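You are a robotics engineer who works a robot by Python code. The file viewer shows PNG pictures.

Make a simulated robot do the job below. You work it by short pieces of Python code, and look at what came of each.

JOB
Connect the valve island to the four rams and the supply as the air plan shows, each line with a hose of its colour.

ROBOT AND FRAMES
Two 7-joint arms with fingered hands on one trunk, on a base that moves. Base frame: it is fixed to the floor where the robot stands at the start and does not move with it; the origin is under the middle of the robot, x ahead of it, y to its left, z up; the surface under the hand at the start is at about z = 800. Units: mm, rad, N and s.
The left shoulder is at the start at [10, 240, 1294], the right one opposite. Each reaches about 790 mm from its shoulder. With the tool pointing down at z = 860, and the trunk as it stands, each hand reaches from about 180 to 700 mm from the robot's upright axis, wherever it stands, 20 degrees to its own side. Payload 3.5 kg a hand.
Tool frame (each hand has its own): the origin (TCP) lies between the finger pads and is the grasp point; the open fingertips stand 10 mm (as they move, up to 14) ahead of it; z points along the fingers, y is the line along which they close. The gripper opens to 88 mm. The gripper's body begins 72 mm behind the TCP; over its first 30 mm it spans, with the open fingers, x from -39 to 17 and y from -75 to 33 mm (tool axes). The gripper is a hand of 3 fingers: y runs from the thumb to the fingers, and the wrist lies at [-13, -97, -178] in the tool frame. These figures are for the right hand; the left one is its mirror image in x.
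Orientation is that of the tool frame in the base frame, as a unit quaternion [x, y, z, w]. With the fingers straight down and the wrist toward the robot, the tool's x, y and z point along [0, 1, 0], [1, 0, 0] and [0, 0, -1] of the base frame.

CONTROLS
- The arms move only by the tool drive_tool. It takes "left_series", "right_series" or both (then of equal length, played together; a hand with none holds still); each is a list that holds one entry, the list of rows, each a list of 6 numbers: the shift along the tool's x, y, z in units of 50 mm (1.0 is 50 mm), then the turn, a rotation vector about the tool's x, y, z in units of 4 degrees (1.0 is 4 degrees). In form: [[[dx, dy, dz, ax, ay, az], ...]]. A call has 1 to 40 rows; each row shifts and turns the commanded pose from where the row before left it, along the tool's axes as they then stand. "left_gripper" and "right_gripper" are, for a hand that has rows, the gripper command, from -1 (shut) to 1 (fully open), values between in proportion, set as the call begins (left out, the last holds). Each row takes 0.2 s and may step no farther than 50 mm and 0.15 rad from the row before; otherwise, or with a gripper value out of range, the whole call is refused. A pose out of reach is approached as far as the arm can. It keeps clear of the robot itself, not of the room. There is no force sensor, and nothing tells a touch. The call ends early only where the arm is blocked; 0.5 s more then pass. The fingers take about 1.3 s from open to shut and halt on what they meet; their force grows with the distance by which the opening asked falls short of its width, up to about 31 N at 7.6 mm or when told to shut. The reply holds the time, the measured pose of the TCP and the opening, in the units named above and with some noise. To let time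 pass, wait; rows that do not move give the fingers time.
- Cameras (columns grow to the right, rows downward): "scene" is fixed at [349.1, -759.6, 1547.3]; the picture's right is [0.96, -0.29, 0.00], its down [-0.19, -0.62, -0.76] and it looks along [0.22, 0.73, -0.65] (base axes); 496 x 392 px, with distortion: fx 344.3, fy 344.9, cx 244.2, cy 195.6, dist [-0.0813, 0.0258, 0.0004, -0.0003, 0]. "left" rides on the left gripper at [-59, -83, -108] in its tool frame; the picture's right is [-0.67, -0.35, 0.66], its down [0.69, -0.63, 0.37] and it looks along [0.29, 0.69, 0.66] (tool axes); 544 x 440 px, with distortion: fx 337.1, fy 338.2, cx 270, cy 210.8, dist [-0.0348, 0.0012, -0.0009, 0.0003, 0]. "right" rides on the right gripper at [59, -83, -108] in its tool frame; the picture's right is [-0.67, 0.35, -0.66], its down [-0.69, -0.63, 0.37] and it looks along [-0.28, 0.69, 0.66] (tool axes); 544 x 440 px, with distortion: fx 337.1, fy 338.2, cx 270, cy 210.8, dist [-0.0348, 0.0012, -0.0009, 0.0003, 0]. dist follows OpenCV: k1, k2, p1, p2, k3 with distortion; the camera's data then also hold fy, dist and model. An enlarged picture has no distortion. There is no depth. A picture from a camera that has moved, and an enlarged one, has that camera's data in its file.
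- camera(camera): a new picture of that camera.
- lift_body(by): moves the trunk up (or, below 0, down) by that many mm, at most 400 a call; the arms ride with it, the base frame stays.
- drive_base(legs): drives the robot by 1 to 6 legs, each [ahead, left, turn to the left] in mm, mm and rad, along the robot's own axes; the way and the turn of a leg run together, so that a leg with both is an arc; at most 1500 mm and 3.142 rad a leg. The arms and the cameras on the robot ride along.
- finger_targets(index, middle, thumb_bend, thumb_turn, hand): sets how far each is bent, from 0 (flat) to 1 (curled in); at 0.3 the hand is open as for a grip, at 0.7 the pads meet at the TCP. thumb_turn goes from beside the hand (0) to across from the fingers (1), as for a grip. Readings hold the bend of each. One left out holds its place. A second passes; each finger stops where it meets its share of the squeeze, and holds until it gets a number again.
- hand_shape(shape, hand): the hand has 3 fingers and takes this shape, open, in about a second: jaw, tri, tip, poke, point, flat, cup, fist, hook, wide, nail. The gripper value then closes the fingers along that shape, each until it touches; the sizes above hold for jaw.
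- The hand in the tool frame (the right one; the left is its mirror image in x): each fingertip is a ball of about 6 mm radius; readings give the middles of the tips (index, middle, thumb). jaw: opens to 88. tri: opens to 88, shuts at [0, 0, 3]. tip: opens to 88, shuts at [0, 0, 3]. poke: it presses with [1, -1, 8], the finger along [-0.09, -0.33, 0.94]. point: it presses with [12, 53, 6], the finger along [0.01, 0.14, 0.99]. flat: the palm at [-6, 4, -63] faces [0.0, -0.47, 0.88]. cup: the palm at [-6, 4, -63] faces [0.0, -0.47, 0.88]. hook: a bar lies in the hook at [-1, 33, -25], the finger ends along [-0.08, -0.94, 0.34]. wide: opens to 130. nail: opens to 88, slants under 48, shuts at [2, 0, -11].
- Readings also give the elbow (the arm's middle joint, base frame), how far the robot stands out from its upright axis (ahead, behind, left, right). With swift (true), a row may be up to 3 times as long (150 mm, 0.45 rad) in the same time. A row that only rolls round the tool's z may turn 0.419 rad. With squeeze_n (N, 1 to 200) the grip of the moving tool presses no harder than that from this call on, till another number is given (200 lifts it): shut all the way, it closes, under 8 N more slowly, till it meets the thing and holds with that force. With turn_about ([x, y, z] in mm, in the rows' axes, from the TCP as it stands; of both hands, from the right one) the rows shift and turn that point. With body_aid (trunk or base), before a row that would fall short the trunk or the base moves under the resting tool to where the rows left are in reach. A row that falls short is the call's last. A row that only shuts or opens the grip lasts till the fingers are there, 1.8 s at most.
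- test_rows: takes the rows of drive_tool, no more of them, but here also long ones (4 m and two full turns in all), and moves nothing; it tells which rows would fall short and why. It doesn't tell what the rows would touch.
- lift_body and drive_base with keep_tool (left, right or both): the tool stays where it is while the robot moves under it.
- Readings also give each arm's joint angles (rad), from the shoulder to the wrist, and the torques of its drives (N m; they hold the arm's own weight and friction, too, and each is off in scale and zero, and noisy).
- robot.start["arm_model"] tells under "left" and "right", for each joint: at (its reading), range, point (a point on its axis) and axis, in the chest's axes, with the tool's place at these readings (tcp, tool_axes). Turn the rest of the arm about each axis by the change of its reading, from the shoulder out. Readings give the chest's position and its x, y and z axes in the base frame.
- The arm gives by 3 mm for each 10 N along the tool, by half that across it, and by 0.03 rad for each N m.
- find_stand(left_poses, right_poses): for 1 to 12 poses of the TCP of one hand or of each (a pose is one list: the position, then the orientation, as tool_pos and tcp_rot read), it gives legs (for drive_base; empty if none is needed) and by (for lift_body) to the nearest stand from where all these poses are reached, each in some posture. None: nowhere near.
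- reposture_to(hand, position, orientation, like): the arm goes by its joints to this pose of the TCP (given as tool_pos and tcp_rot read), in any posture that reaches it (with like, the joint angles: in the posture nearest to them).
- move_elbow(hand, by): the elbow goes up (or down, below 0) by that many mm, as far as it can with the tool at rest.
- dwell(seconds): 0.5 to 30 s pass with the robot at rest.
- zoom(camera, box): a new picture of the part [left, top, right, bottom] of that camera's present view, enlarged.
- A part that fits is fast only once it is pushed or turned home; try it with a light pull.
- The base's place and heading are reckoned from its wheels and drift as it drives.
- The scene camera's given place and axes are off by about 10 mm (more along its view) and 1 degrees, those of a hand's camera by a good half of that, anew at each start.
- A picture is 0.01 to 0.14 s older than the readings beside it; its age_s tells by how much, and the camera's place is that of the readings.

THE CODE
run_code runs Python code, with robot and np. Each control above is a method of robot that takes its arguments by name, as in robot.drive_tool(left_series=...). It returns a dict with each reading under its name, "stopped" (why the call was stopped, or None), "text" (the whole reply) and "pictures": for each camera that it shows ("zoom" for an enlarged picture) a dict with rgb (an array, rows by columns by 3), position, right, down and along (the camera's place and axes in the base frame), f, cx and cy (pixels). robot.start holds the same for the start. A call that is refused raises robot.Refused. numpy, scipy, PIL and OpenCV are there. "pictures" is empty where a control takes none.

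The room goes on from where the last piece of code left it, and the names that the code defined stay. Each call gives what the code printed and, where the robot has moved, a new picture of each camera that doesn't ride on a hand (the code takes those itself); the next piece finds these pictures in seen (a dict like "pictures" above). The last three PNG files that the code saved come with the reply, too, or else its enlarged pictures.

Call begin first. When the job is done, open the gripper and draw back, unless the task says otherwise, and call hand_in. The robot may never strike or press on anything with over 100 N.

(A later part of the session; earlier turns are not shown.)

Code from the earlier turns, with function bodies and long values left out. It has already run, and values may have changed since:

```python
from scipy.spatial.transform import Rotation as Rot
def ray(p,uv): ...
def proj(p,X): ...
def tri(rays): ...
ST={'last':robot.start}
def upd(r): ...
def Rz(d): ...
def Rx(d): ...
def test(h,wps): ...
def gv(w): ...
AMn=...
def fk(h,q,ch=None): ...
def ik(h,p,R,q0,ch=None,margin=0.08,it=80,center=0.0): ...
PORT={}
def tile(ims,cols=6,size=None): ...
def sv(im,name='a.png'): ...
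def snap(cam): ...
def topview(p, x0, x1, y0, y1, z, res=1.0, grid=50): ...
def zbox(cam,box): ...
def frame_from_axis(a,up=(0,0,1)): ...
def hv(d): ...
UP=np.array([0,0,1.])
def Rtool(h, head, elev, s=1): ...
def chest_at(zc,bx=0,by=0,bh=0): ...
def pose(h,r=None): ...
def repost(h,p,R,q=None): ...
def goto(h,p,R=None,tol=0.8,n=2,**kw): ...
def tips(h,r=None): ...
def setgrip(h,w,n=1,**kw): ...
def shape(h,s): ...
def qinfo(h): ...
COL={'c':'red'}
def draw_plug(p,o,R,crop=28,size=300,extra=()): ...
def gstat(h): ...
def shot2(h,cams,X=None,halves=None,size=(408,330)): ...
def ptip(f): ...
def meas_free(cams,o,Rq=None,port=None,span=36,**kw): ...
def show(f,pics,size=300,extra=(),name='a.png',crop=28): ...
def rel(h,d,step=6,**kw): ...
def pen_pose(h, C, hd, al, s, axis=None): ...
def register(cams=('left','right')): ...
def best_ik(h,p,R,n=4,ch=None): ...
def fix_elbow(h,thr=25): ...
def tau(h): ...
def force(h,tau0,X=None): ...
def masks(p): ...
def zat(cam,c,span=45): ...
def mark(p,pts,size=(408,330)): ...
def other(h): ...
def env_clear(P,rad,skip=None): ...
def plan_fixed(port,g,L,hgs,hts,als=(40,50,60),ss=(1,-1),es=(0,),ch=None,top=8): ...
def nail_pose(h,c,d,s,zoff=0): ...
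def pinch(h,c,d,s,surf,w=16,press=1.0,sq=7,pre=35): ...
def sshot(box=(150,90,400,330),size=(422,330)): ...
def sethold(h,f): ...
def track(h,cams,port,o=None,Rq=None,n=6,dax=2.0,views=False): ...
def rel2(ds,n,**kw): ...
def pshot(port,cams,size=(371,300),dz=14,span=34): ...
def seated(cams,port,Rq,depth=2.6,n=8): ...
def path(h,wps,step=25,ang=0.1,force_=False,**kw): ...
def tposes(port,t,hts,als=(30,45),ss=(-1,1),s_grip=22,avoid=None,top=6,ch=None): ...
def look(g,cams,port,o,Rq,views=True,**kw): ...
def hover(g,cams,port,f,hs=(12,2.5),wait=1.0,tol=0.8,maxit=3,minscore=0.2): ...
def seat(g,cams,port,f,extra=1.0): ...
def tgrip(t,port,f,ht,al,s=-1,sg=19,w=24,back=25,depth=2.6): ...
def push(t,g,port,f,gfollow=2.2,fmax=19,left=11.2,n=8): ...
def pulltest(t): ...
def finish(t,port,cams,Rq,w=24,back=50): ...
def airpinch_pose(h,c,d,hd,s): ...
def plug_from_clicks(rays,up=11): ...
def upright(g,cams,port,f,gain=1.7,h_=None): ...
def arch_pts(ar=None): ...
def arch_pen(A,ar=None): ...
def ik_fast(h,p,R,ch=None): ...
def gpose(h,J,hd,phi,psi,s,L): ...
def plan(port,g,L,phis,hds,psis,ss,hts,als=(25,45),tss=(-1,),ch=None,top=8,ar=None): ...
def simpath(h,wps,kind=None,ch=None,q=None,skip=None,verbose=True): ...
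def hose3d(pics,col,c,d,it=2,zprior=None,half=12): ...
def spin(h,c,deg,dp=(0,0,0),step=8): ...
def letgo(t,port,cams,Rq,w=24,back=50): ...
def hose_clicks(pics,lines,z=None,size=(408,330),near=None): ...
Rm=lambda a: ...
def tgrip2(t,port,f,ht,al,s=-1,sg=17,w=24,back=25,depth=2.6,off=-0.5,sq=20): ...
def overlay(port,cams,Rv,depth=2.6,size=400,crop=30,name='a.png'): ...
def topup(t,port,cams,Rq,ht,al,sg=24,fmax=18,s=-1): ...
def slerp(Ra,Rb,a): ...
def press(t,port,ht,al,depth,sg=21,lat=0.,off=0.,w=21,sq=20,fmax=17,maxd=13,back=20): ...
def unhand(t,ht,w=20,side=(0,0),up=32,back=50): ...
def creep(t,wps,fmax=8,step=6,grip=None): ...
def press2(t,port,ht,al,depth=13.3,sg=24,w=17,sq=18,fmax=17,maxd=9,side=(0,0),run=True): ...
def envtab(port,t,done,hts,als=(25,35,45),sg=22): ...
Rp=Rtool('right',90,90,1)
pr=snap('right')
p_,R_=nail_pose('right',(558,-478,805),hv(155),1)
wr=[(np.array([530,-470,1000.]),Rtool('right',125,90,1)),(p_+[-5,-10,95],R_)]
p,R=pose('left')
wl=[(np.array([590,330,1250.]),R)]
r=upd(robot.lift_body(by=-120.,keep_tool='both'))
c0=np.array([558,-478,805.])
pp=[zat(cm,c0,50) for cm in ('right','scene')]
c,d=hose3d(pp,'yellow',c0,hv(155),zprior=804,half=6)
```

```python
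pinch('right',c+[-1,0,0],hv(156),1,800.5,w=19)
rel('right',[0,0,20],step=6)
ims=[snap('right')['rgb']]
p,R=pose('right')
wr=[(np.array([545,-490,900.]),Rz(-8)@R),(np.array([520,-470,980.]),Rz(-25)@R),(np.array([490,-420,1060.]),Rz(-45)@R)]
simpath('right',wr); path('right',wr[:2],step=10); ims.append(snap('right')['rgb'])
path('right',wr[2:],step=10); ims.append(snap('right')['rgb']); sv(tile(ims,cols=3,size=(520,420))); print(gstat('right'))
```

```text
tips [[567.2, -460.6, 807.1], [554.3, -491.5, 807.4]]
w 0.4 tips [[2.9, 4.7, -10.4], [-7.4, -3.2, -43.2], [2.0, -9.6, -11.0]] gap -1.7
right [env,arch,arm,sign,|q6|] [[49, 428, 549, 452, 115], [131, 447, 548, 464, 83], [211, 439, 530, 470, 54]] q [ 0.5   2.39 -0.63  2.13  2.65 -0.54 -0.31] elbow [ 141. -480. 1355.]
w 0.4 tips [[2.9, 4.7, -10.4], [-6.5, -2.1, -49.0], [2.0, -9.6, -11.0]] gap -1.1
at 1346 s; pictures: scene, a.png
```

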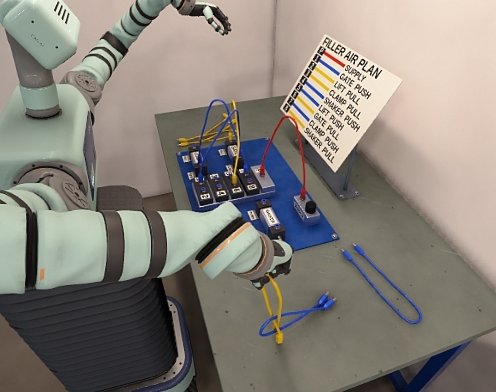

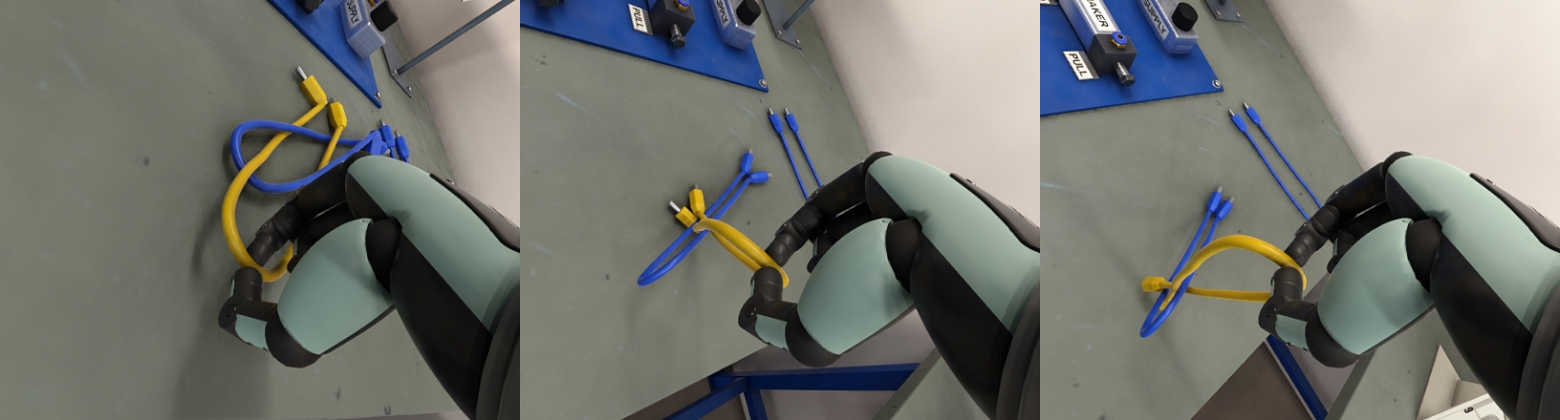

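```python
upd(robot.move_elbow(hand='right',by=-140.)); print(qinfo('right'))
p,R=pose('right'); wr=[(p+[10,0,75],R)]; simpath('right',wr); path('right',wr,step=8); upd(robot.dwell(seconds=1))
ims=[snap('right')['rgb']]; sshot((220,220,400,380),(520,440)); sv(tile(ims,cols=2,size=(544,440)))
```

```text
right q [ 2.42  2.22 -2.13  2.15  2.05 -1.23  0.36] margin 0.35 elbow [127.0, -555.1, 1197.7]
right [env,arch,arm,sign,|q6|] [[288, 444, 545, 482, 130]] q [ 2.48  2.12 -1.98  2.03  2.25 -1.44  0.45] elbow [ 151. -548. 1221.]
at 1355 s; pictures: scene, a.png
```

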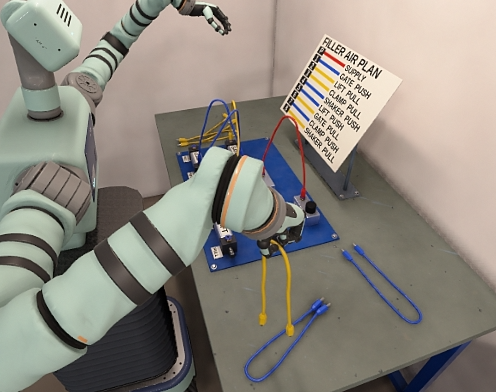

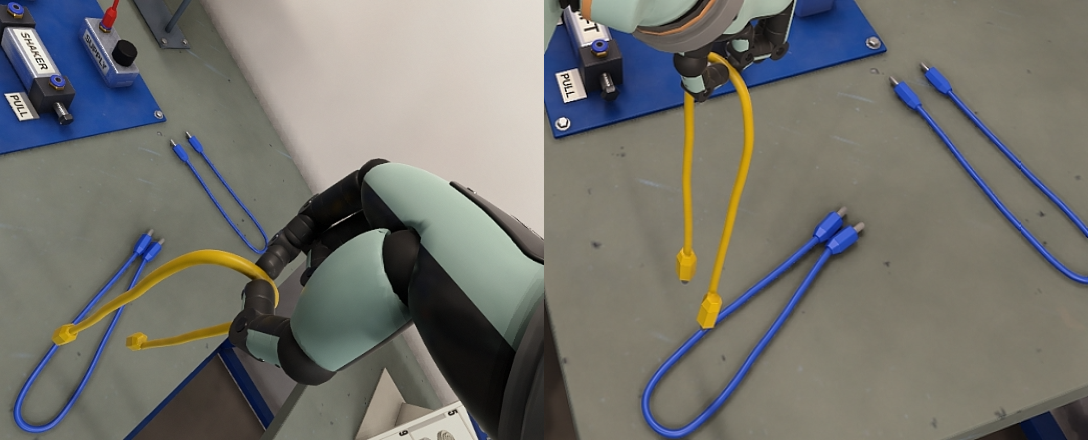

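```python
R9=Rtool('right',90,90,1)
wr=[(np.array([560,-330,1130.]),slerp(pose('right')[1],R9,0.5)),(np.array([630,-255,1110.]),R9),(np.array([625,-255,1060.]),R9),(np.array([590,-255,1010.]),R9),(np.array([530,-255,930.]),R9),(np.array([470,-255,850.]),R9),(np.array([440,-255,803.]),R9)]
simpath('right',wr); print(test('right',wr).split('\n')[0]); print(best_ik('right',wr[1][0],R9))
```

```text
right [env,arch,arm,sign,|q6|] [[334, 352, 537, 392, 123], [281, 262, 470, 293, 115], [237, 251, 478, 281, 106], [195, 252, 495, 285, 103], [134, 258, 503, 293, 103], [54, 280, 501, 323, 112], [7, 305, 506, 378, 132]] q [ 1.5   1.26 -2.18  2.46  0.49 -1.38  2.51] elbow [ 363. -483. 1170.]
every row is in reach
(np.float64(0.21269442885542744), array([ 1.336,  1.193, -0.646,  1.882,  1.824, -1.969,  1.538]), array([ 373.392, -473.768, 1166.918]))
at 1357 s; pictures: scene
```

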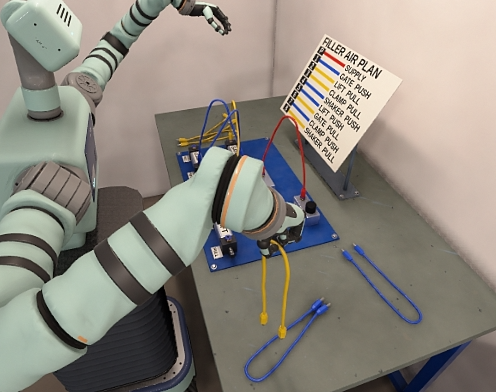

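```python
wr=[(p_+[30,0,0],R_) for p_,R_ in wr]
path('right',wr[:2],step=12); fix_elbow('right'); print(qinfo('right')); upd(robot.dwell(seconds=1))
simpath('right',wr[2:]); path('right',wr[2:],step=10)
setgrip('right',20,n=3); rel('right',[0,0,50],step=10)
wr=[(np.array([480,-400,1020.]),Rtool('right',100,90,1))]; simpath('right',wr); path('right',wr,step=20); print(qinfo('right'))
pr=snap('right'); sv(tile([pr['rgb'],topview(pr,380,820,-520,-160,804,res=0.8)],cols=2,size=(544,560)))
```

```text
right q [ 1.24  1.   -0.45  1.75  1.74 -2.14  1.48] margin 0.72 elbow [396.9, -448.7, 1131.8]
right [env,arch,arm,sign,|q6|] [[234, 241, 480, 263, 205], [196, 243, 493, 266, 199], [134, 246, 506, 274, 188], [54, 263, 515, 301, 173], [7, 297, 519, 354, 160]] q [ 0.21  0.97 -0.56  2.34  0.76 -1.6   1.51] elbow [ 200. -497.  966.]
right [env,arch,arm,sign,|q6|] [[78, 319, 514, 370, 138]] q [-0.21  1.46  0.58  2.25  1.81 -1.45  0.86] elbow [ 142. -562. 1127.]
right q [-0.18  1.45  0.56  2.25  1.81 -1.48  0.87] margin 0.27 elbow [143.4, -563.5, 1120.0]
at 1380 s; pictures: scene, a.png
```

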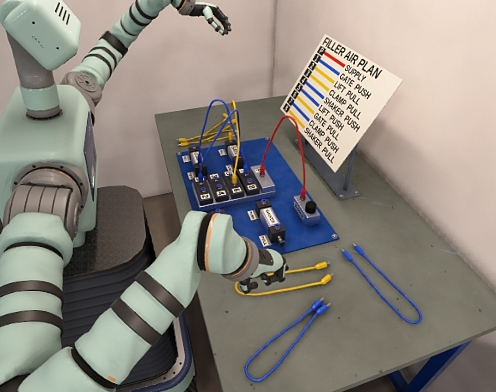

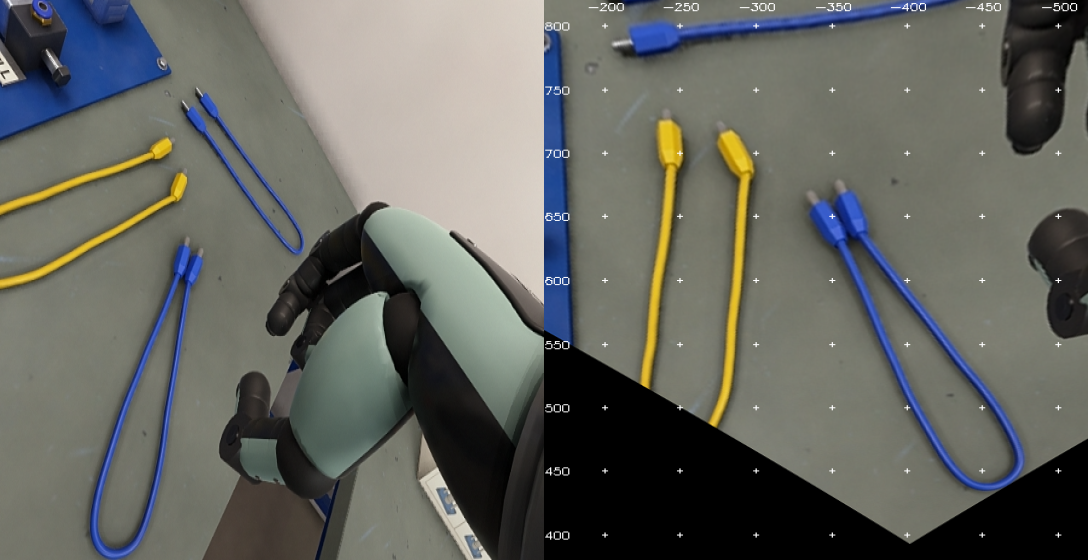

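```python
COL['c']='blue'
c0=np.array([438,-457,804.]); p_,R_=nail_pose('right',c0,hv(118),1)
wr=[(p_+[-5,-5,95],R_)]; simpath('right',wr+[(p_,R_)]); path('right',wr,step=20)
pp=[zat(cm,c0,50) for cm in ('right',)]
c,d=hose3d(pp,'blue',c0,hv(118),zprior=804,half=6)
ims=[mark(pp[0],[c,c+d*10,c-d*10],size=(480,400))]
if np.linalg.norm(c-c0)<6:
    pinch('right',c,d*[1,1,0],1,800.5,w=17); rel('right',[0,0,20],step=6)
    shot2('right',('right',),halves=(160,),size=(480,400))
sv(tile(ims,cols=2))
```

```text
right [env,arch,arm,sign,|q6|] [[96, 437, 548, 469, 147], [1, 475, 538, 514, 138]] q [-0.24  0.79  0.38  1.94  1.6  -1.38 -0.18] elbow [  75. -483.  949.]
hose at [ 436.1 -458.   804. ] head 102.8 pitch 8.0 views [13] sv 0.00
tips [[451.1, -455.4, 806.8], [422.3, -461.7, 808.5]]
w 0.0 tips [[8.1, 3.5, -10.1], [-8.4, -3.4, -42.0], [4.2, -9.9, -10.9]] gap -2.0
at 1389 s; pictures: scene, a.png
```

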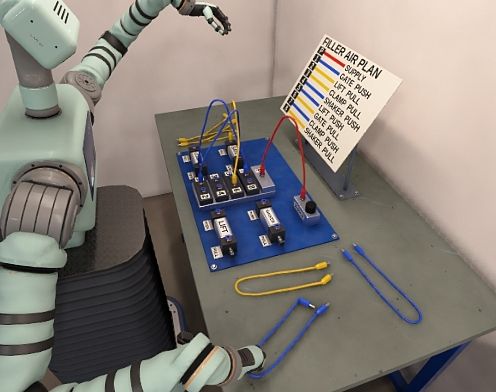

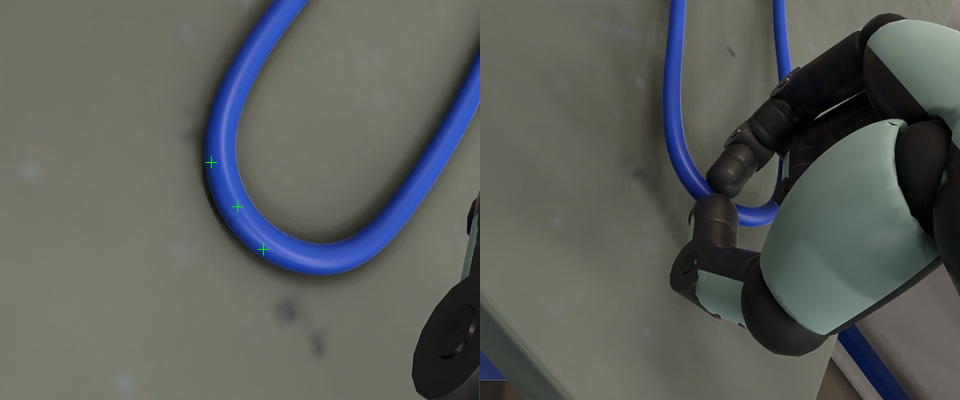

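```python
p,R=pose('right'); wr=[(np.array([490,-430,930.]),R),(np.array([540,-410,1030.]),R)]; simpath('right',wr); path('right',wr,step=12)
r=upd(robot.lift_body(by=120.,keep_tool='both')); print(r['stopped'],r['chest position'],qinfo('right'))
R1=Rtool('right',70,90,1); wr=[(np.array([550,-390,1130.]),R),(np.array([540,-330,1190.]),R1)]; simpath('right',wr); path('right',wr,step=12); upd(robot.dwell(seconds=2)); print(qinfo('right'))
ims=[snap('right')['rgb']]; sshot((200,160,400,360),(520,440)); sv(tile(ims,cols=2,size=(544,440)))
for by in (80,150):
    ch=chest_at(1272,80,by)
    for hx in (55,235):
        for tl in (0,-20):
            R_=Rtool('right',hx,90,1)@Rx(tl); b=best_ik('right',np.array([540,108,1140.]),R_,ch=ch); print(by,hx,tl,None if b is None else (round(b[0],2),b[1].round(2),b[2].round()))
    print(tposes('p5','left',(-30,-45,-55,-65),als=(45,),ss=(-1,),ch=ch))
```

```text
right [env,arch,arm,sign,|q6|] [[43, 436, 540, 462, 138], [159, 411, 552, 435, 156]] q [ 0.25  1.38  0.24  2.04  1.83 -1.61  0.78] elbow [ 206. -553. 1098.]
None [67.5, -25.5, 1272.5] right q [ 0.18  1.07  0.01  1.92  1.46 -1.47  0.59] margin 0.60 elbow [178.9, -522.6, 1134.5]
right [env,arch,arm,sign,|q6|] [[260, 409, 545, 436, 152], [349, 377, 501, 437, 171]] q [ 0.93  1.34 -0.49  2.13  1.8  -2.1   1.92] elbow [ 276. -522. 1274.]
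right q [ 0.91  1.35 -0.48  2.14  1.79 -2.08  1.9 ] margin 0.38 elbow [270.7, -529.4, 1276.5]
80 55 0 (np.float64(0.95), array([ 1.81,  0.38, -1.44,  1.58,  2.04, -2.21,  2.92]), array([ 415., -129., 1356.]))
80 55 -20 (np.float64(1.24), array([ 2.45,  0.07, -2.16,  1.61,  2.11, -1.51,  2.85]), array([ 317.,   -2., 1472.]))
80 235 0 (np.float64(0.83), array([ 1.47,  0.26, -0.83,  0.91,  2.71, -2.34, -0.65]), array([ 420., -128., 1257.]))
80 235 -20 None
[(-30, 45, -1, 0.3, 15, None), (-45, 45, -1, 0.45, 22, None), (-55, 45, -1, 0.27, 20, None), (-65, 45, -1, 0.26, 15, None)]
150 55 0 (np.float64(0.63), array([ 1.95,  0.61, -1.66,  1.8 ,  1.99, -1.91,  2.8 ]), array([ 400., -115., 1407.]))
150 55 -20 (np.float64(1.49), array([ 0.72, -0.32, -0.46,  1.83,  0.09, -2.62,  1.78]), array([ 282.,   39., 1061.]))
150 235 0 None
150 235 -20 None
[(-30, 45, -1, 0.38, 15, None), (-45, 45, -1, 0.47, 22, None), (-55, 45, -1, 0.37, 20, None), (-65, 45, -1, 0.28, 15, None)]
at 1402 s; pictures: scene, a.png
```

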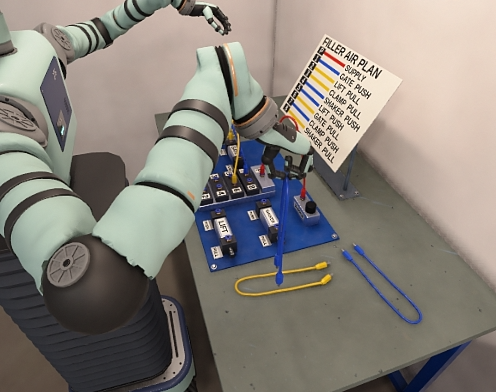

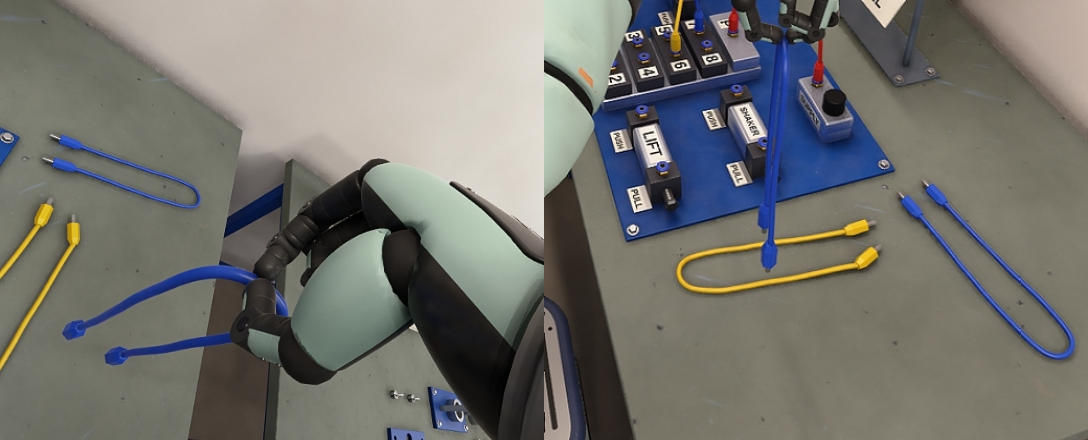

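```python
for zc in (1320,1360):
  for by in (120,180):
    ch=chest_at(zc,75,by); print(zc,by)
    for hx in (55,65):
        R_=Rtool('right',hx,90,1); b=best_ik('right',np.array([540,108,1135.]),R_,ch=ch); print('  ',hx,None if b is None else (round(b[0],2),b[1].round(2),b[2].round()))
    for h_ in (-25,-55):
        p_,R_=pen_pose('left',PORT['p5']+[0,0,31],h_,45,-1); p_=p_ if h_==-55 else np.array([440,175,915.]); b=best_ik('left',p_,R_,ch=ch); print('   T',h_,None if b is None else (round(b[0],2),b[1].round(2),b[2].round()))
```

```text
1320 120
   55 (np.float64(0.93), array([ 1.6 ,  0.45, -1.4 ,  1.67,  1.86, -2.24,  2.92]), array([ 413., -129., 1350.]))
   65 (np.float64(1.13), array([ 1.23,  0.36, -0.99,  1.74,  1.74, -2.69,  2.82]), array([ 398., -137., 1242.]))
   T -25 (np.float64(0.4), array([ 0.82,  0.38, -1.68,  1.84,  0.86, -2.44, -2.17]), array([ 320.,  414., 1121.]))
   T -55 (np.float64(0.35), array([ 0.41,  0.28, -0.94,  1.52, -0.08, -1.12,  2.49]), array([ 228.,  410., 1053.]))
1320 180
   55 (np.float64(0.98), array([ 1.44,  0.62, -1.28,  1.84,  1.84, -2.37,  2.92]), array([ 404., -130., 1321.]))
   65 (np.float64(1.05), array([ 1.13,  0.51, -0.92,  1.89,  1.75, -2.7 ,  2.77]), array([ 385., -131., 1230.]))
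   T -25 (np.float64(0.49), array([ 0.87,  0.18, -1.69,  1.67,  0.97, -2.48, -2.13]), array([ 326.,  414., 1119.]))
   T -55 (np.float64(0.5), array([ 0.51,  0.15, -1.04,  1.38, -0.09, -1.19,  2.62]), array([ 252.,  425., 1061.]))
1360 120
   55 (np.float64(0.94), array([ 1.47,  0.41, -1.38,  1.65,  1.75, -2.27,  2.92]), array([ 412., -129., 1347.]))
   65 (np.float64(0.87), array([ 1.09,  0.3 , -0.96,  1.71,  1.52, -2.64,  2.7 ]), array([ 380., -132., 1237.]))
   T -25 (np.float64(0.31), array([ 0.8 ,  0.33, -1.75,  1.7 ,  0.74, -2.28, -2.22]), array([ 313.,  403., 1151.]))
   T -55 (np.float64(0.43), array([ 0.39,  0.23, -0.95,  1.36, -0.22, -0.98,  2.53]), array([ 222.,  397., 1088.]))
1360 180
   55 (np.float64(1.06), array([ 1.25,  0.54, -1.17,  1.81,  1.72, -2.49,  2.92]), array([ 395., -128., 1299.]))
   65 (np.float64(0.81), array([ 0.98,  0.43, -0.87,  1.87,  1.52, -2.66,  2.63]), array([ 365., -122., 1221.]))
   T -25 (np.float64(0.41), array([ 0.85,  0.14, -1.76,  1.53,  0.84, -2.3 , -2.19]), array([ 317.,  403., 1151.]))
   T -55 (np.float64(0.62), array([ 0.5 ,  0.1 , -1.05,  1.21, -0.22, -1.05,  2.67]), array([ 246.,  410., 1098.]))
at 1402 s; pictures: none, as the robot has not moved
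```

```python
r=upd(robot.drive_base(legs=[[-20,155,0]])); print(r['stopped'],r['robot x, y, heading'],pose('right')[0],pose('left')[0]); print(qinfo('left'))
ht,al=-55,45
pT,RT=pen_pose('left',PORT['p5']+[0,0,31],ht,al,-1)
for seed in ([0.41,0.28,-0.94,1.52,-0.08,-1.12,2.49],[0.82,0.38,-1.68,1.84,0.86,-2.44,-2.17],[1.3,0.5,-2.0,1.6,0.5,-1.6,-2.0]):
    q,ok=ik('left',pT,RT,np.array(seed)); print(ok,q.round(2),fk('left',q)[2][3].round())
    w=[(np.array([515,150,902.]),Rz(8)@RT),(np.array([470,170,912.]),Rz(15)@RT),(np.array([425,185,920.]),Rz(15)@RT),(np.array([395,230,960.]),Rz(5)@RT),(np.array([390,330,1050.]),RT)]
    simpath('left',w,q=q,kind='jaw',skip='p5')
```

```text
None [65.2, 127.5, 0.017] [ 518.762 -173.77  1188.5  ] [ 567.084  486.736 1249.3  ]
left q [ 0.56  1.32 -0.06  2.05  1.44 -1.54  2.17] margin 0.46 elbow [195.5, 649.8, 1233.2]
True [ 0.46  0.24 -0.9   1.61  0.03 -1.25  2.42] [ 229.  415. 1011.]
left [env,arch,arm,sign,|q6|] [[28, -3, 305, 259, 135], [23, -11, 308, 301, 153], [24, 10, 317, 348, 164], [56, 41, 338, 383, 160], [104, 78, 362, 375, -1]] q [-0.16 -0.38  0.26  2.49  0.87 -1.71  0.92] elbow [ 58. 269. 992.]
True [ 1.36  0.37 -1.99  1.62  0.52 -1.38 -2.69] [ 390.  393. 1205.]
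left [env,arch,arm,sign,|q6|] [[28, -3, 305, 259, 154], [23, -11, 308, 301, 188], [24, 10, 317, 348, 218], [56, 41, 338, 383, 218], [104, 78, 362, 373, -1]] q [ 1.69  1.23 -2.55  2.49 -0.1  -1.33 -2.48] elbow [ 294.  592. 1357.]
True [ 1.5   0.28 -2.17  1.61  0.59 -1.34 -2.51] [ 398.  359. 1237.]
left [env,arch,arm,sign,|q6|] [[28, -3, 305, 259, 149], [23, -11, 308, 301, 182], [24, 10, 317, 348, 211], [56, 41, 338, 383, 219], [104, 78, 362, 373, -1]] q [ 1.69  1.23 -2.55  2.49 -0.1  -1.33 -2.48] elbow [ 294.  592. 1357.]
at 1405 s; pictures: scene
```

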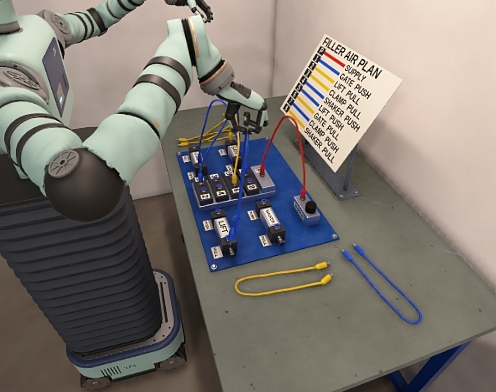

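```python
for bx,by in ((15,127),(15,80),(-10,110)):
    ch=chest_at(1272,bx,by); print(bx,by)
    q,ok=ik('left',pT,RT,np.array([1.5,0.28,-2.17,1.61,0.59,-1.34,-2.51]),ch); print(ok,q.round(2))
    w=[(np.array([515,150,902.]),Rz(8)@RT),(np.array([470,170,912.]),Rz(15)@RT),(np.array([420,185,920.]),Rz(15)@RT),(np.array([395,230,960.]),Rz(5)@RT),(np.array([400,340,1030.]),RT)]
    simpath('left',w,q=q,kind='jaw',skip='p5',ch=ch)
    for hx in (55,65):
        b=best_ik('right',np.array([540,108,1135.]),Rtool('right',hx,90,1),ch=ch); print('  R',hx,None if b is None else (round(b[0],2),b[1].round(2),b[2].round()))
print(AMn['right']['rng'].round(2).tolist())
```

```text
15 127
True [ 1.52  0.3  -2.2   1.47  0.54 -1.15 -2.58]
left [env,arch,arm,sign,|q6|] [[28, -3, 305, 259, 130], [23, -11, 308, 301, 160], [25, 11, 318, 351, 188], [58, 43, 339, 385, 191], [101, 76, 365, 396, -1]] q [ 1.8   1.2  -2.55  2.49  0.14 -1.38 -2.51] elbow [ 258.  568. 1376.]
  R 55 (np.float64(1.11), array([ 1.39,  0.32, -0.93,  1.45,  1.79, -2.7 ,  2.81]), array([ 354., -105., 1236.]))
  R 65 (np.float64(0.65), array([ 1.3 ,  0.31, -0.82,  1.52,  1.61, -2.62,  2.52]), array([ 348., -112., 1211.]))
15 80
True [ 1.52  0.42 -2.24  1.56  0.44 -1.13 -2.53]
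left [env,arch,arm,sign,|q6|] [[28, -3, 305, 259, 128], [23, -11, 308, 301, 157], [25, 11, 318, 351, 184], [58, 43, 339, 385, 182], [101, 76, 365, 396, 113]] q [ 1.76  1.46 -2.54  2.45 -0.06 -1.13 -2.7 ] elbow [ 196.  568. 1371.]
  R 55 (np.float64(1.06), array([ 1.44,  0.17, -0.91,  1.28,  1.7 , -2.67,  2.77]), array([ 349., -104., 1237.]))
  R 65 (np.float64(0.64), array([ 1.36,  0.18, -0.84,  1.37,  1.53, -2.57,  2.5 ]), array([ 347., -115., 1218.]))
-10 110
True [ 1.52  0.32 -2.22  1.4   0.5  -1.04 -2.61]
left [env,arch,arm,sign,|q6|] [[28, -3, 305, 259, 118], [23, -11, 308, 301, 148], [25, 11, 318, 351, 175], [58, 43, 339, 385, 175], [101, 76, 365, 396, 122]] q [ 1.82  1.25 -2.54  2.41  0.08 -1.22 -2.57] elbow [ 221.  560. 1381.]
  R 55 (np.float64(0.73), array([ 1.39,  0.2 , -0.82,  1.26,  1.55, -2.6 ,  2.59]), array([ 324.,  -89., 1226.]))
  R 65 (np.float64(0.45), array([ 1.33,  0.23, -0.78,  1.35,  1.42, -2.48,  2.33]), array([ 323., -102., 1213.]))
[[-1.15, 2.97], [-0.4, 2.57], [-2.57, 2.57], [0.03, 2.51], [-2.86, 2.86], [-2.86, 2.86], [-3.0, 3.0]]
at 1405 s; pictures: none, as the robot has not moved
```

```python
r=upd(robot.drive_base(legs=[[-70,-26,0]],keep_tool='both')); print(r['stopped'],r['robot x, y, heading'])
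ps_=np.array([410,370,1040.]); q,ok=ik('left',ps_,RT,np.array([1.75,1.25,-2.45,2.35,0.08,-1.22,-2.57])); print(ok,q.round(2))
repost('left',ps_,RT,q); print(qinfo('left'))
wl=[(np.array([392,250,965.]),Rz(5)@RT),(np.array([405,200,935.]),Rz(12)@RT)]; simpath('left',wl); path('left',wl,step=15,grip=gv(20)); print(qinfo('left'))
register(('left',))
ims=[snap('left')['rgb'],snap('right')['rgb']]; sshot((160,80,310,220),(544,440)); sv(tile(ims,cols=3,size=(544,440)))
```

```text
None [-5.3, 100.7, 0.021]
True [ 1.8   1.42 -2.48  2.37 -0.   -1.01 -2.75]
left q [ 1.82  1.42 -2.49  2.38  0.01 -1.01 -2.76] margin 0.07 elbow [173.9, 584.5, 1380.7]
left [env,arch,arm,sign,|q6|] [[95, 78, 369, 393, 118], [56, 44, 337, 388, 184]] q [ 1.29  0.65 -1.98  2.12  0.7  -1.93 -2.38] elbow [ 305.  450. 1213.]
left q [ 1.3   0.65 -1.98  2.13  0.71 -1.93 -2.37] margin 0.39 elbow [305.2, 444.5, 1215.0]
left 4 [-0.2  6.3]; drift {'d': array([-0.559, -0.843,  0.   ]), 'th': np.float64(0.005581373684934292)} rms 0.03
at 1419 s; pictures: scene, a.png
```

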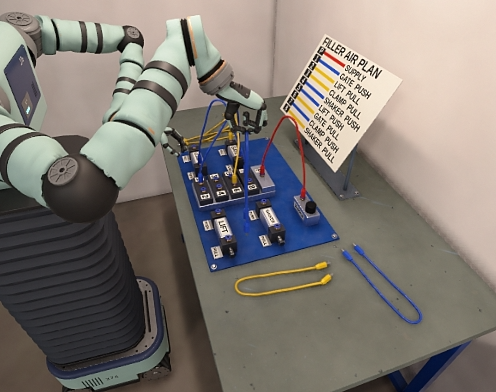

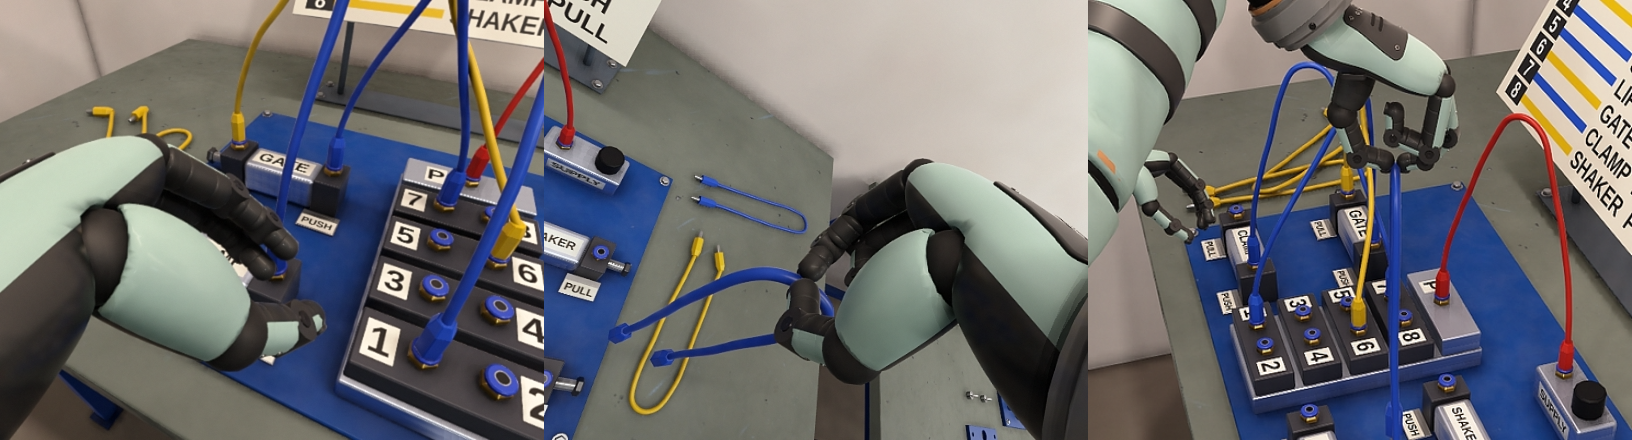

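```python
R1=Rtool('right',62,90,1)
wr=[(np.array([530,-60,1185.]),R1),(np.array([530,20,1180.]),R1)]; simpath('right',wr); path('right',wr,step=8); upd(robot.dwell(seconds=2)); print(qinfo('right'))
pr=snap('right'); pl=snap('left'); zs=zbox('scene',(170,110,290,230))
sv(tile([pr['rgb'],pl['rgb'],zs['rgb']],cols=3,size=(544,440)))
```

```text
right [env,arch,arm,sign,|q6|] [[324, 189, 269, 339, 220], [298, 154, 226, 337, 239]] q [ 1.5   0.64 -1.03  1.62  1.83 -2.4   2.51] elbow [ 335. -206. 1293.]
right q [ 1.48  0.64 -1.03  1.63  1.82 -2.4   2.51] margin 0.47 elbow [329.1, -205.1, 1299.0]
at 1427 s; pictures: scene, a.png
```

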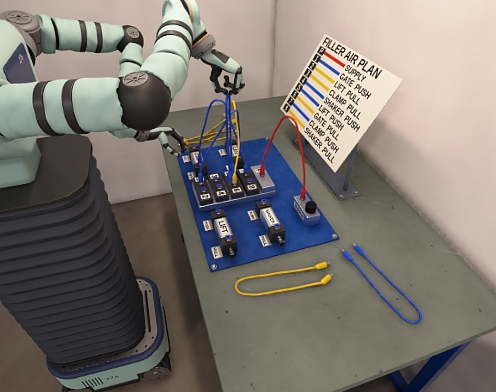

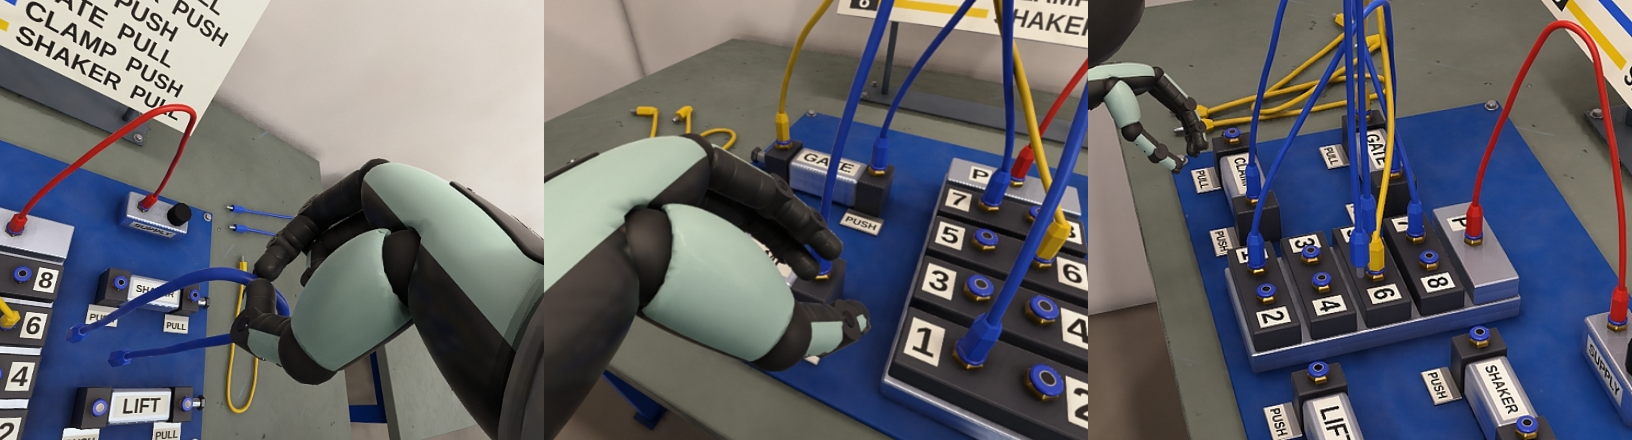

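```python
sc=np.array(zs['rgb'].shape[1::-1])/[544,440]; P0=pose('right')[0]
A,e=tri([ray(pr,(76,334)),ray(zs,np.array([1367-1088,215])*sc)]); print('A',(A-P0).round(1),np.round(e,1))
B,e=tri([ray(pr,(117,358)),ray(zs,np.array([1358-1088,248])*sc)]); print('B',(B-P0).round(1),np.round(e,1))
def on_curve(pa,uv,pb,poly):
    # point of a hose seen at uv in pa, and along the polyline poly in pb
    poly=np.array(poly,float); pts=np.vstack([np.linspace(poly[i],poly[i+1],12) for i in range(len(poly)-1)])
    r=[tri([ray(pa,uv),ray(pb,q)]) for q in pts]; i=int(np.argmin([x[1][0] for x in r])); return r[i][0].round(),round(r[i][1][0],1)
b1=[(np.array(u)-[1088,0])*sc for u in ((1256,235),(1268,185),(1290,140),(1320,85),(1350,35),(1380,3))]
for u in ((1010-544,270),(1045-544,205),(1083-544,135)): print('blue1',on_curve(pl,u,zs,b1))
ye=[(np.array(u)-[1088,0])*sc for u in ((1376,240),(1382,190),(1390,130),(1393,70),(1390,10))]
for u in ((1043-544,180),(1020-544,100),(1003-544,20)): print('yellow',on_curve(pl,u,zs,ye))
b3=[(np.array(u)-[1088,0])*sc for u in ((1416,205),(1405,160),(1385,110),(1362,55),(1340,5))]
for u in ((1005-544,130),(1003-544,70),(996-544,10)): print('blue3',on_curve(pl,u,zs,b3))
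```

```text
A [   6.4   15.9 -227.8] [0.5 0.5]
B [ -10.5  -23.6 -227.5] [0.3 0.3]
blue1 (array([465., 123., 918.]), np.float64(0.3))
blue1 (array([477., 122., 951.]), np.float64(0.1))
blue1 (array([491., 119., 979.]), np.float64(0.7))
yellow (array([565., 107., 913.]), np.float64(0.6))
yellow (array([582., 138., 956.]), np.float64(0.3))
yellow (array([593., 164., 998.]), np.float64(0.7))
blue3 (array([596., 139., 927.]), np.float64(0.3))
blue3 (array([583., 155., 971.]), np.float64(0.8))
blue3 (array([ 570.,  170., 1007.]), np.float64(0.1))
at 1427 s; pictures: none, as the robot has not moved
```

```python
port='p5'; R2=Rtool('right',55,90,1); oA=Rz(-7)@np.array([6.4,15.9,-252.])
wr=[(np.array([525,75,895.])-oA,R2),(np.array([535,108,890.])-oA,R2),(np.array([550,124,888.])-oA,R2)]; simpath('right',wr); path('right',wr,step=6); upd(robot.dwell(seconds=2)); print(qinfo('right'))
X=PORT[port]+[0,0,35]; ims=[]
for cm in ('left','right','scene'): ims.append(mark(zat(cm,X,55),[PORT[port],PORT[port]+[0,0,27]],size=(520,420)))
sv(tile(ims,cols=3))
```

```text
right [env,arch,arm,sign,|q6|] [[263, 101, 182, 337, 241], [256, 72, 178, 325, 240], [254, 59, 182, 311, 236]] q [ 1.55  0.32 -1.12  1.28  1.73 -2.36  2.62] elbow [ 342. -108. 1284.]
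right q [ 1.59  0.34 -1.18  1.28  1.75 -2.29  2.6 ] margin 0.40 elbow [341.7, -108.5, 1298.6]
at 1435 s; pictures: scene, a.png
```

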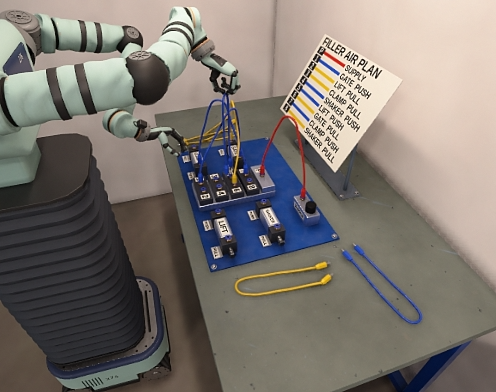

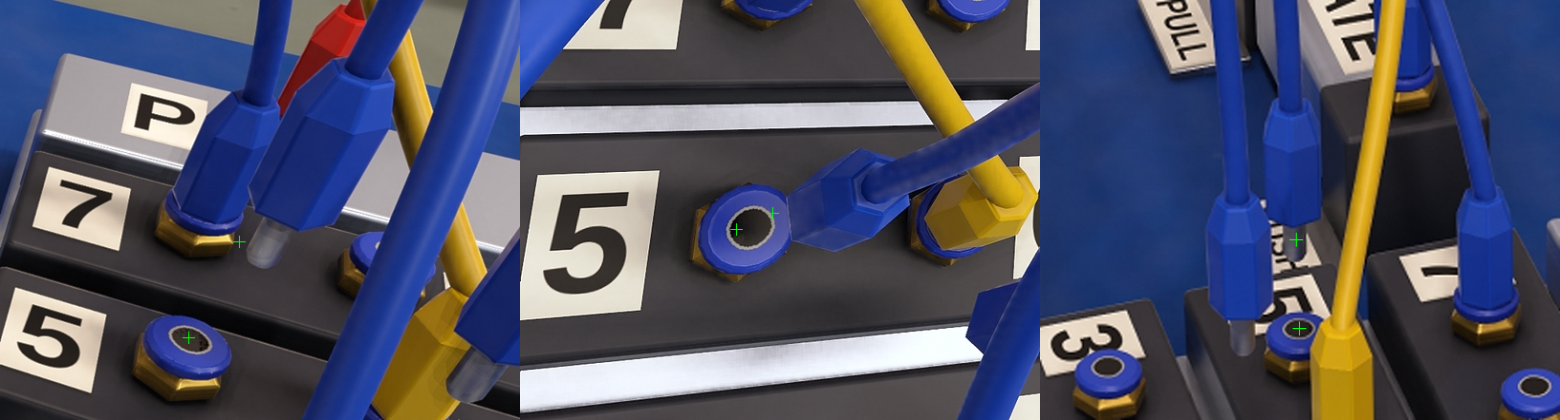

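```python
cams=('left','scene')
f,pics=meas_free(cams,PORT[port]+[-1,-7,40],port=port,dp=3)
f,pics,ok=hover('right',cams,port,f,wait=1.5); print(ok); show(f,pics,size=400)
```

```text
left aligned [0.2 0.4 0.2]; 
 shoulder [551.3 120.3 900. ] tilt [-0.6  0.1] score [0.47 0.35] shift 0.1 tip-port [-1.3 -4.1 25.3]
left aligned [0.3 0.5 0.2]; tip-port [ 3.5  0.  13. ] tilt [-0.4  0.1] score [0.47 0.42] shift 0.1
left aligned [0.2 0.4 0.2]; tip-port [2.7 1.2 2.6] tilt [-0.3  0. ] score [0.49 0.41] shift 0.1
tip-port [0.4 0.2 1.8] tilt [-0.3  0.1] score [0.48 0.35] shift 0.1
True
at 1442 s; pictures: scene, a.png
```

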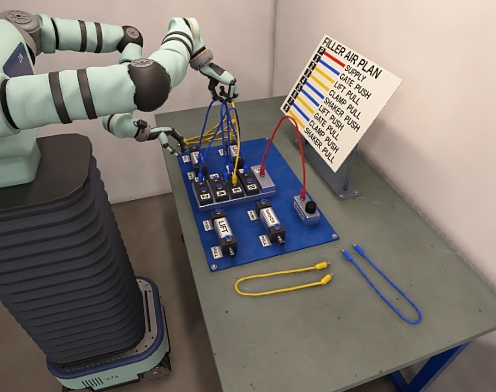

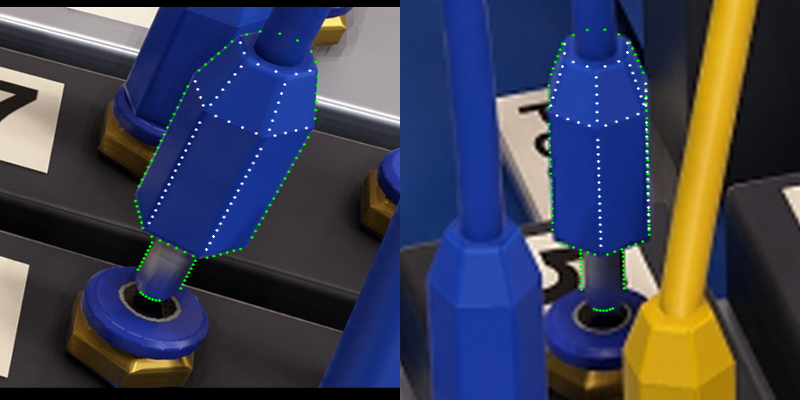

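```python
ST['tf']=tau('left')
wl=[(np.array([440,178,920.]),Rz(15)@RT),(np.array([480,165,914.]),Rz(14)@RT),(np.array([510,155,906.]),Rz(8)@RT),(np.array([532,150,899.]),RT)]
simpath('left',wl+[(pT,RT)],skip='p5')
ok=creep('left',wl,fmax=11,step=8); print(qinfo('left')); upd(robot.dwell(seconds=1))
f,pics=meas_free(cams,f[0],f[1],port=port,dp=2)
ims=[draw_plug(p_,f[0],f[1],size=440) for p_ in pics]; ims.append(snap('left')['rgb']); sv(np.hstack(ims))
```

```text
left [env,arch,arm,sign,|q6|] [[30, 15, 149, 355, 183], [27, -6, 120, 315, 165], [26, -13, 107, 283, 140], [32, -2, 101, 257, 114], [22, 1, 91, 238, 107]] q [ 1.4   0.39 -2.05  1.41  0.44 -1.07 -2.77] elbow [ 325.  364. 1221.]
F [-2.  0.  1.] err [ 0.9  0.8 -1.3]; F [-4.  1.  3.] err [-0.7  0.1  1.2]; F [-6.  1.  3.] err [1.6 2.  0.2]; F [-6.  1.  3.] err [-0.3 -1.5  0.1]; 
left q [ 1.4   0.49 -2.06  1.56  0.4  -1.15 -2.72] margin 0.29 elbow [322.8, 395.2, 1231.6]

 shoulder [551.7 123.5 877.1] tilt [-0.2 -0.2] score [0.46 0.38] shift 0.2 tip-port [-0.7 -1.   2.4]
at 1449 s; pictures: scene, a.png
```

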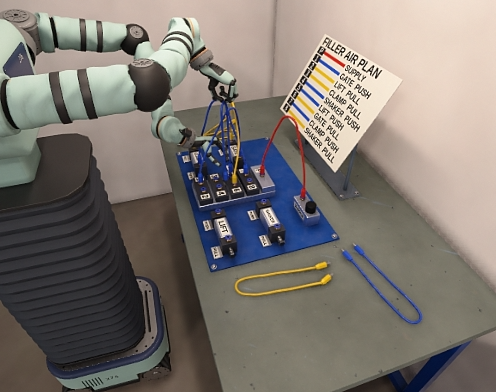

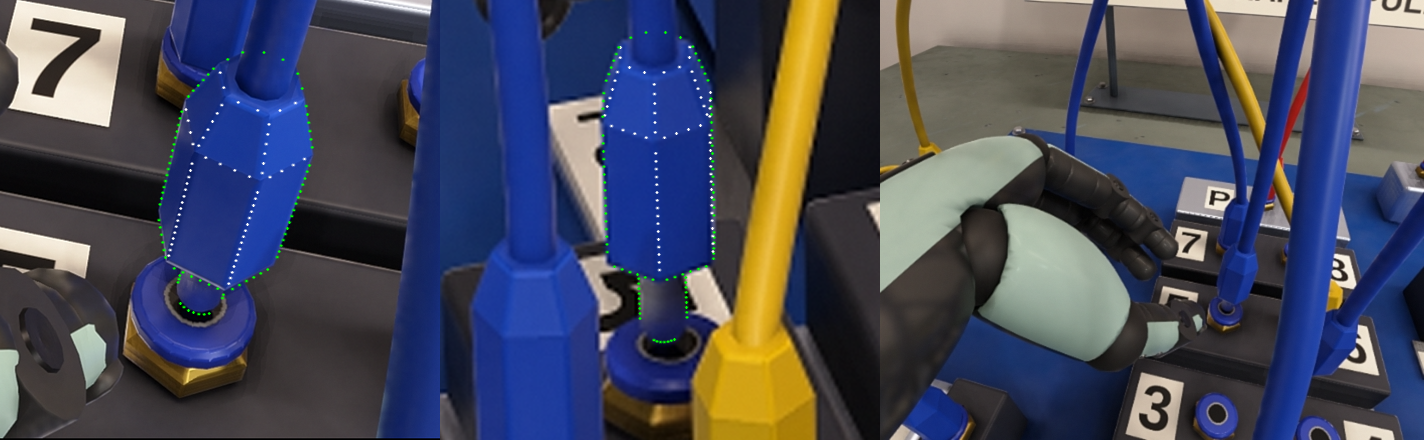

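```python
f,pics=seat('right',cams,port,f,extra=1.0)
def tgrip3(t,port,f,ht,al,sg=20,w=20,depth=2.6,off=0.,sq=16,back=16):
    C=PORT[port]+[0,0,13.8-depth+sg]
    if f is not None: Cn=f[0]-sg*f[1][:,2]; C[:2]=0.25*C[:2]+0.75*Cn[:2]
    C=C+hv(ht)*off; p,R=pen_pose(t,C,ht,al,-1)
    path(t,[(p-hv(ht)*back+[0,0,4],R)],step=8,grip=gv(w)); ST['tf']=tau(t)
    goto(t,p,R,step=6,tol=0.7,n=1); F=force(t,ST['tf']); T_=tips(t)-C
    print('F',F.round(1),'h',(T_@hv(ht)).round(1),'lat',(T_@hv(ht-90)).round(1),'z',T_[:,2].round(1))
    if np.linalg.norm(F)>8: print('CONTACT'); return False
    ST['t0']=tau(t); setgrip(t,0,n=3,squeeze_n=5); setgrip(t,0,n=2,squeeze_n=sq); print(gstat(t),force(t,ST['t0']).round(1)); return True
if (ptip(f)-PORT[port])[2]<-1.2:
    rel('right',[0,0,-1.5]); f,pics=look('right',cams,port,f[0],f[1])
    tgrip3('left',port,f,ht,al,sg=20,off=0.)
    Rv=frame_from_axis((0,0,-1),f[1][:,1]); pics=overlay(port,cams,Rv)
else: show(f,pics,size=400)
```

```text
tip-port [-0.1 -0.9 -1.4] tilt [-9.8 -8.8] score [0.49 0.38] shift 0.1
tip-port [-0.1 -0.8 -1.7] tilt [-11.6 -10.2] score [0.47 0.33] shift 0.2
F [-1.3  0.3  1.2] h [ 4.5 -5.6  1.1] lat [-17.7 -18.2  14.3] z [ 4.7 -5.3  1.5]
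w 5.8 tips [[-4.6, 6.4, 2.9], [9.3, 10.2, 3.3], [-1.2, -9.3, 2.3]] gap 5.6 [-2.   0.2  0.6]
at 1458 s; pictures: scene, a.png
```

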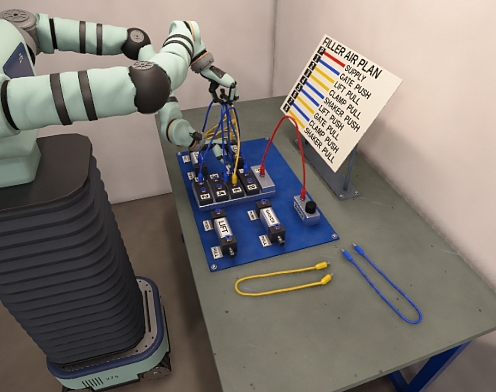

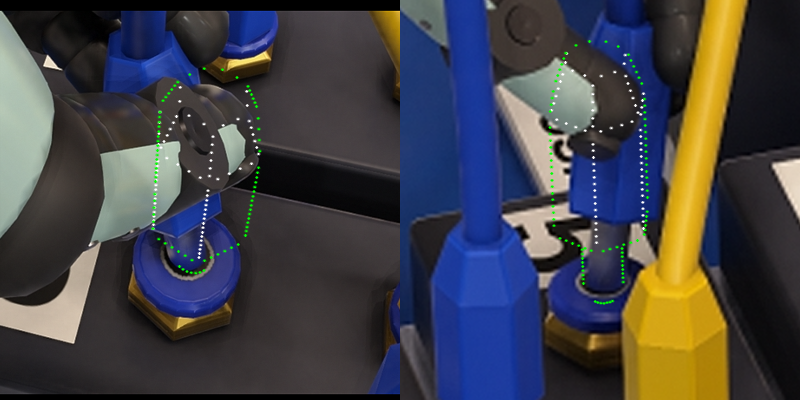

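```python
def plug_by_top(port,pics,uvs,Rv,depth=2.6,size=400,crop=30):
    # uvs: where the hose leaves the plug in the overlay crops
    o=PORT[port]+[0,0,13.8-depth]; rays=[]
    for p_,u in zip(pics,uvs):
        c=proj(p_,(o-4*Rv[:,2])[None])[0]; k=crop*p_['f']/np.linalg.norm(o-p_['position'])
        rays.append(ray(p_,c+(np.array(u)/size*2-1)*k))
    X,e=tri(rays); print('top-port',(X-PORT[port]).round(1),np.round(e,1)); return X
ax=np.array([-0.12,-0.2,-1]); ax/=np.linalg.norm(ax)
f2,pics2=seated(cams,port,frame_from_axis(ax,f[1][:,1]),depth=0.3); show(f2,pics2,size=400)
```

```text
tip-port [-0.8 -3.6  1.1] tilt [ -9.7 -11.9] score [0.08 0.28]
at 1458 s; pictures: a.png
```

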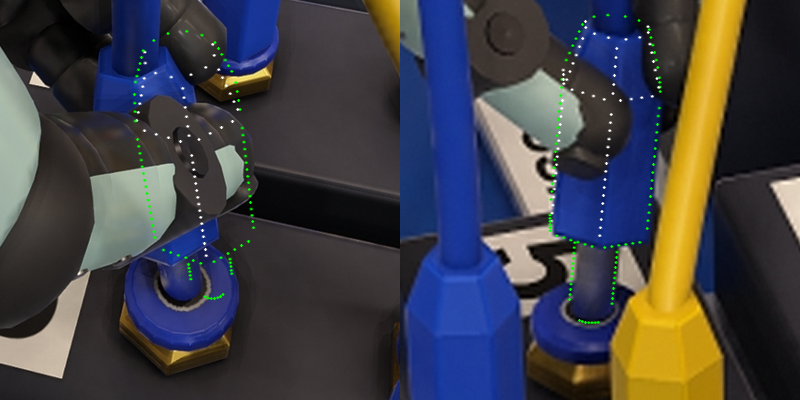

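```python
def cray(p_,uv):
    M=p_['_M']; return ray(p_,(np.array(uv,float)-M[:,2])/M[0,0])
def ctri(pics,uvs):
    X,e=tri([cray(p_,u) for p_,u in zip(pics,uvs)]); return X,round(max(e),1)
top,e=ctri(pics2,[(138,62),(222,30)]); tip,e2=ctri(pics2,[(183,290),(191,314)])
print((top-PORT[port]).round(1),e,(tip-PORT[port]).round(1),e2,np.linalg.norm(top-tip))
ax=(top-tip)/np.linalg.norm(top-tip); rv=Rot.align_vectors([UP],[ax])[0].as_rotvec(); print(np.degrees(rv))
p,R=pose('left'); w=[]
for a in (0.33,0.66,1.0):
    M=Rot.from_rotvec(rv*a).as_matrix(); Mh=Rot.from_rotvec(rv*a*0.5).as_matrix(); g=tips('left').mean(0)
    g2=tip+M@(g-tip)-[0,0,1.5+1.5*a]; w.append((g2+Mh@(p-g),Mh@R))
simpath('left',w,skip='p5'); print([ (x[0]-p).round(1) for x in w])
```

```text
[ 8.4 11.1 38.1] 0.5 [-0.   0.8 -2.3] 0.7 42.547024196370394
[ 14.162 -11.529   0.   ]
left [env,arch,arm,sign,|q6|] [[20, -1, 85, 233, 107], [21, -3, 93, 237, 114], [22, -3, 101, 239, 121]] q [ 1.39  0.33 -2.07  1.38  0.49 -1.24 -2.78] elbow [ 324.  346. 1213.]
[array([-2.4, -2.9, -1.3]), array([-4.8, -5.9, -1.4]), array([-7.3, -9. , -2. ])]
at 1458 s; pictures: none, as the robot has not moved
```

```python
path('left',w,step=3,ang=0.04); print(force('left',ST['t0']).round(1),gstat('left'))
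pics=overlay(port,cams,Rv)
```

```text
[-0.3  2.5  4.3] w 4.6 tips [[-3.1, 6.6, 3.1], [9.9, 9.9, 3.5], [1.7, -8.0, 2.1]] gap 4.2
at 1460 s; pictures: scene, a.png
```

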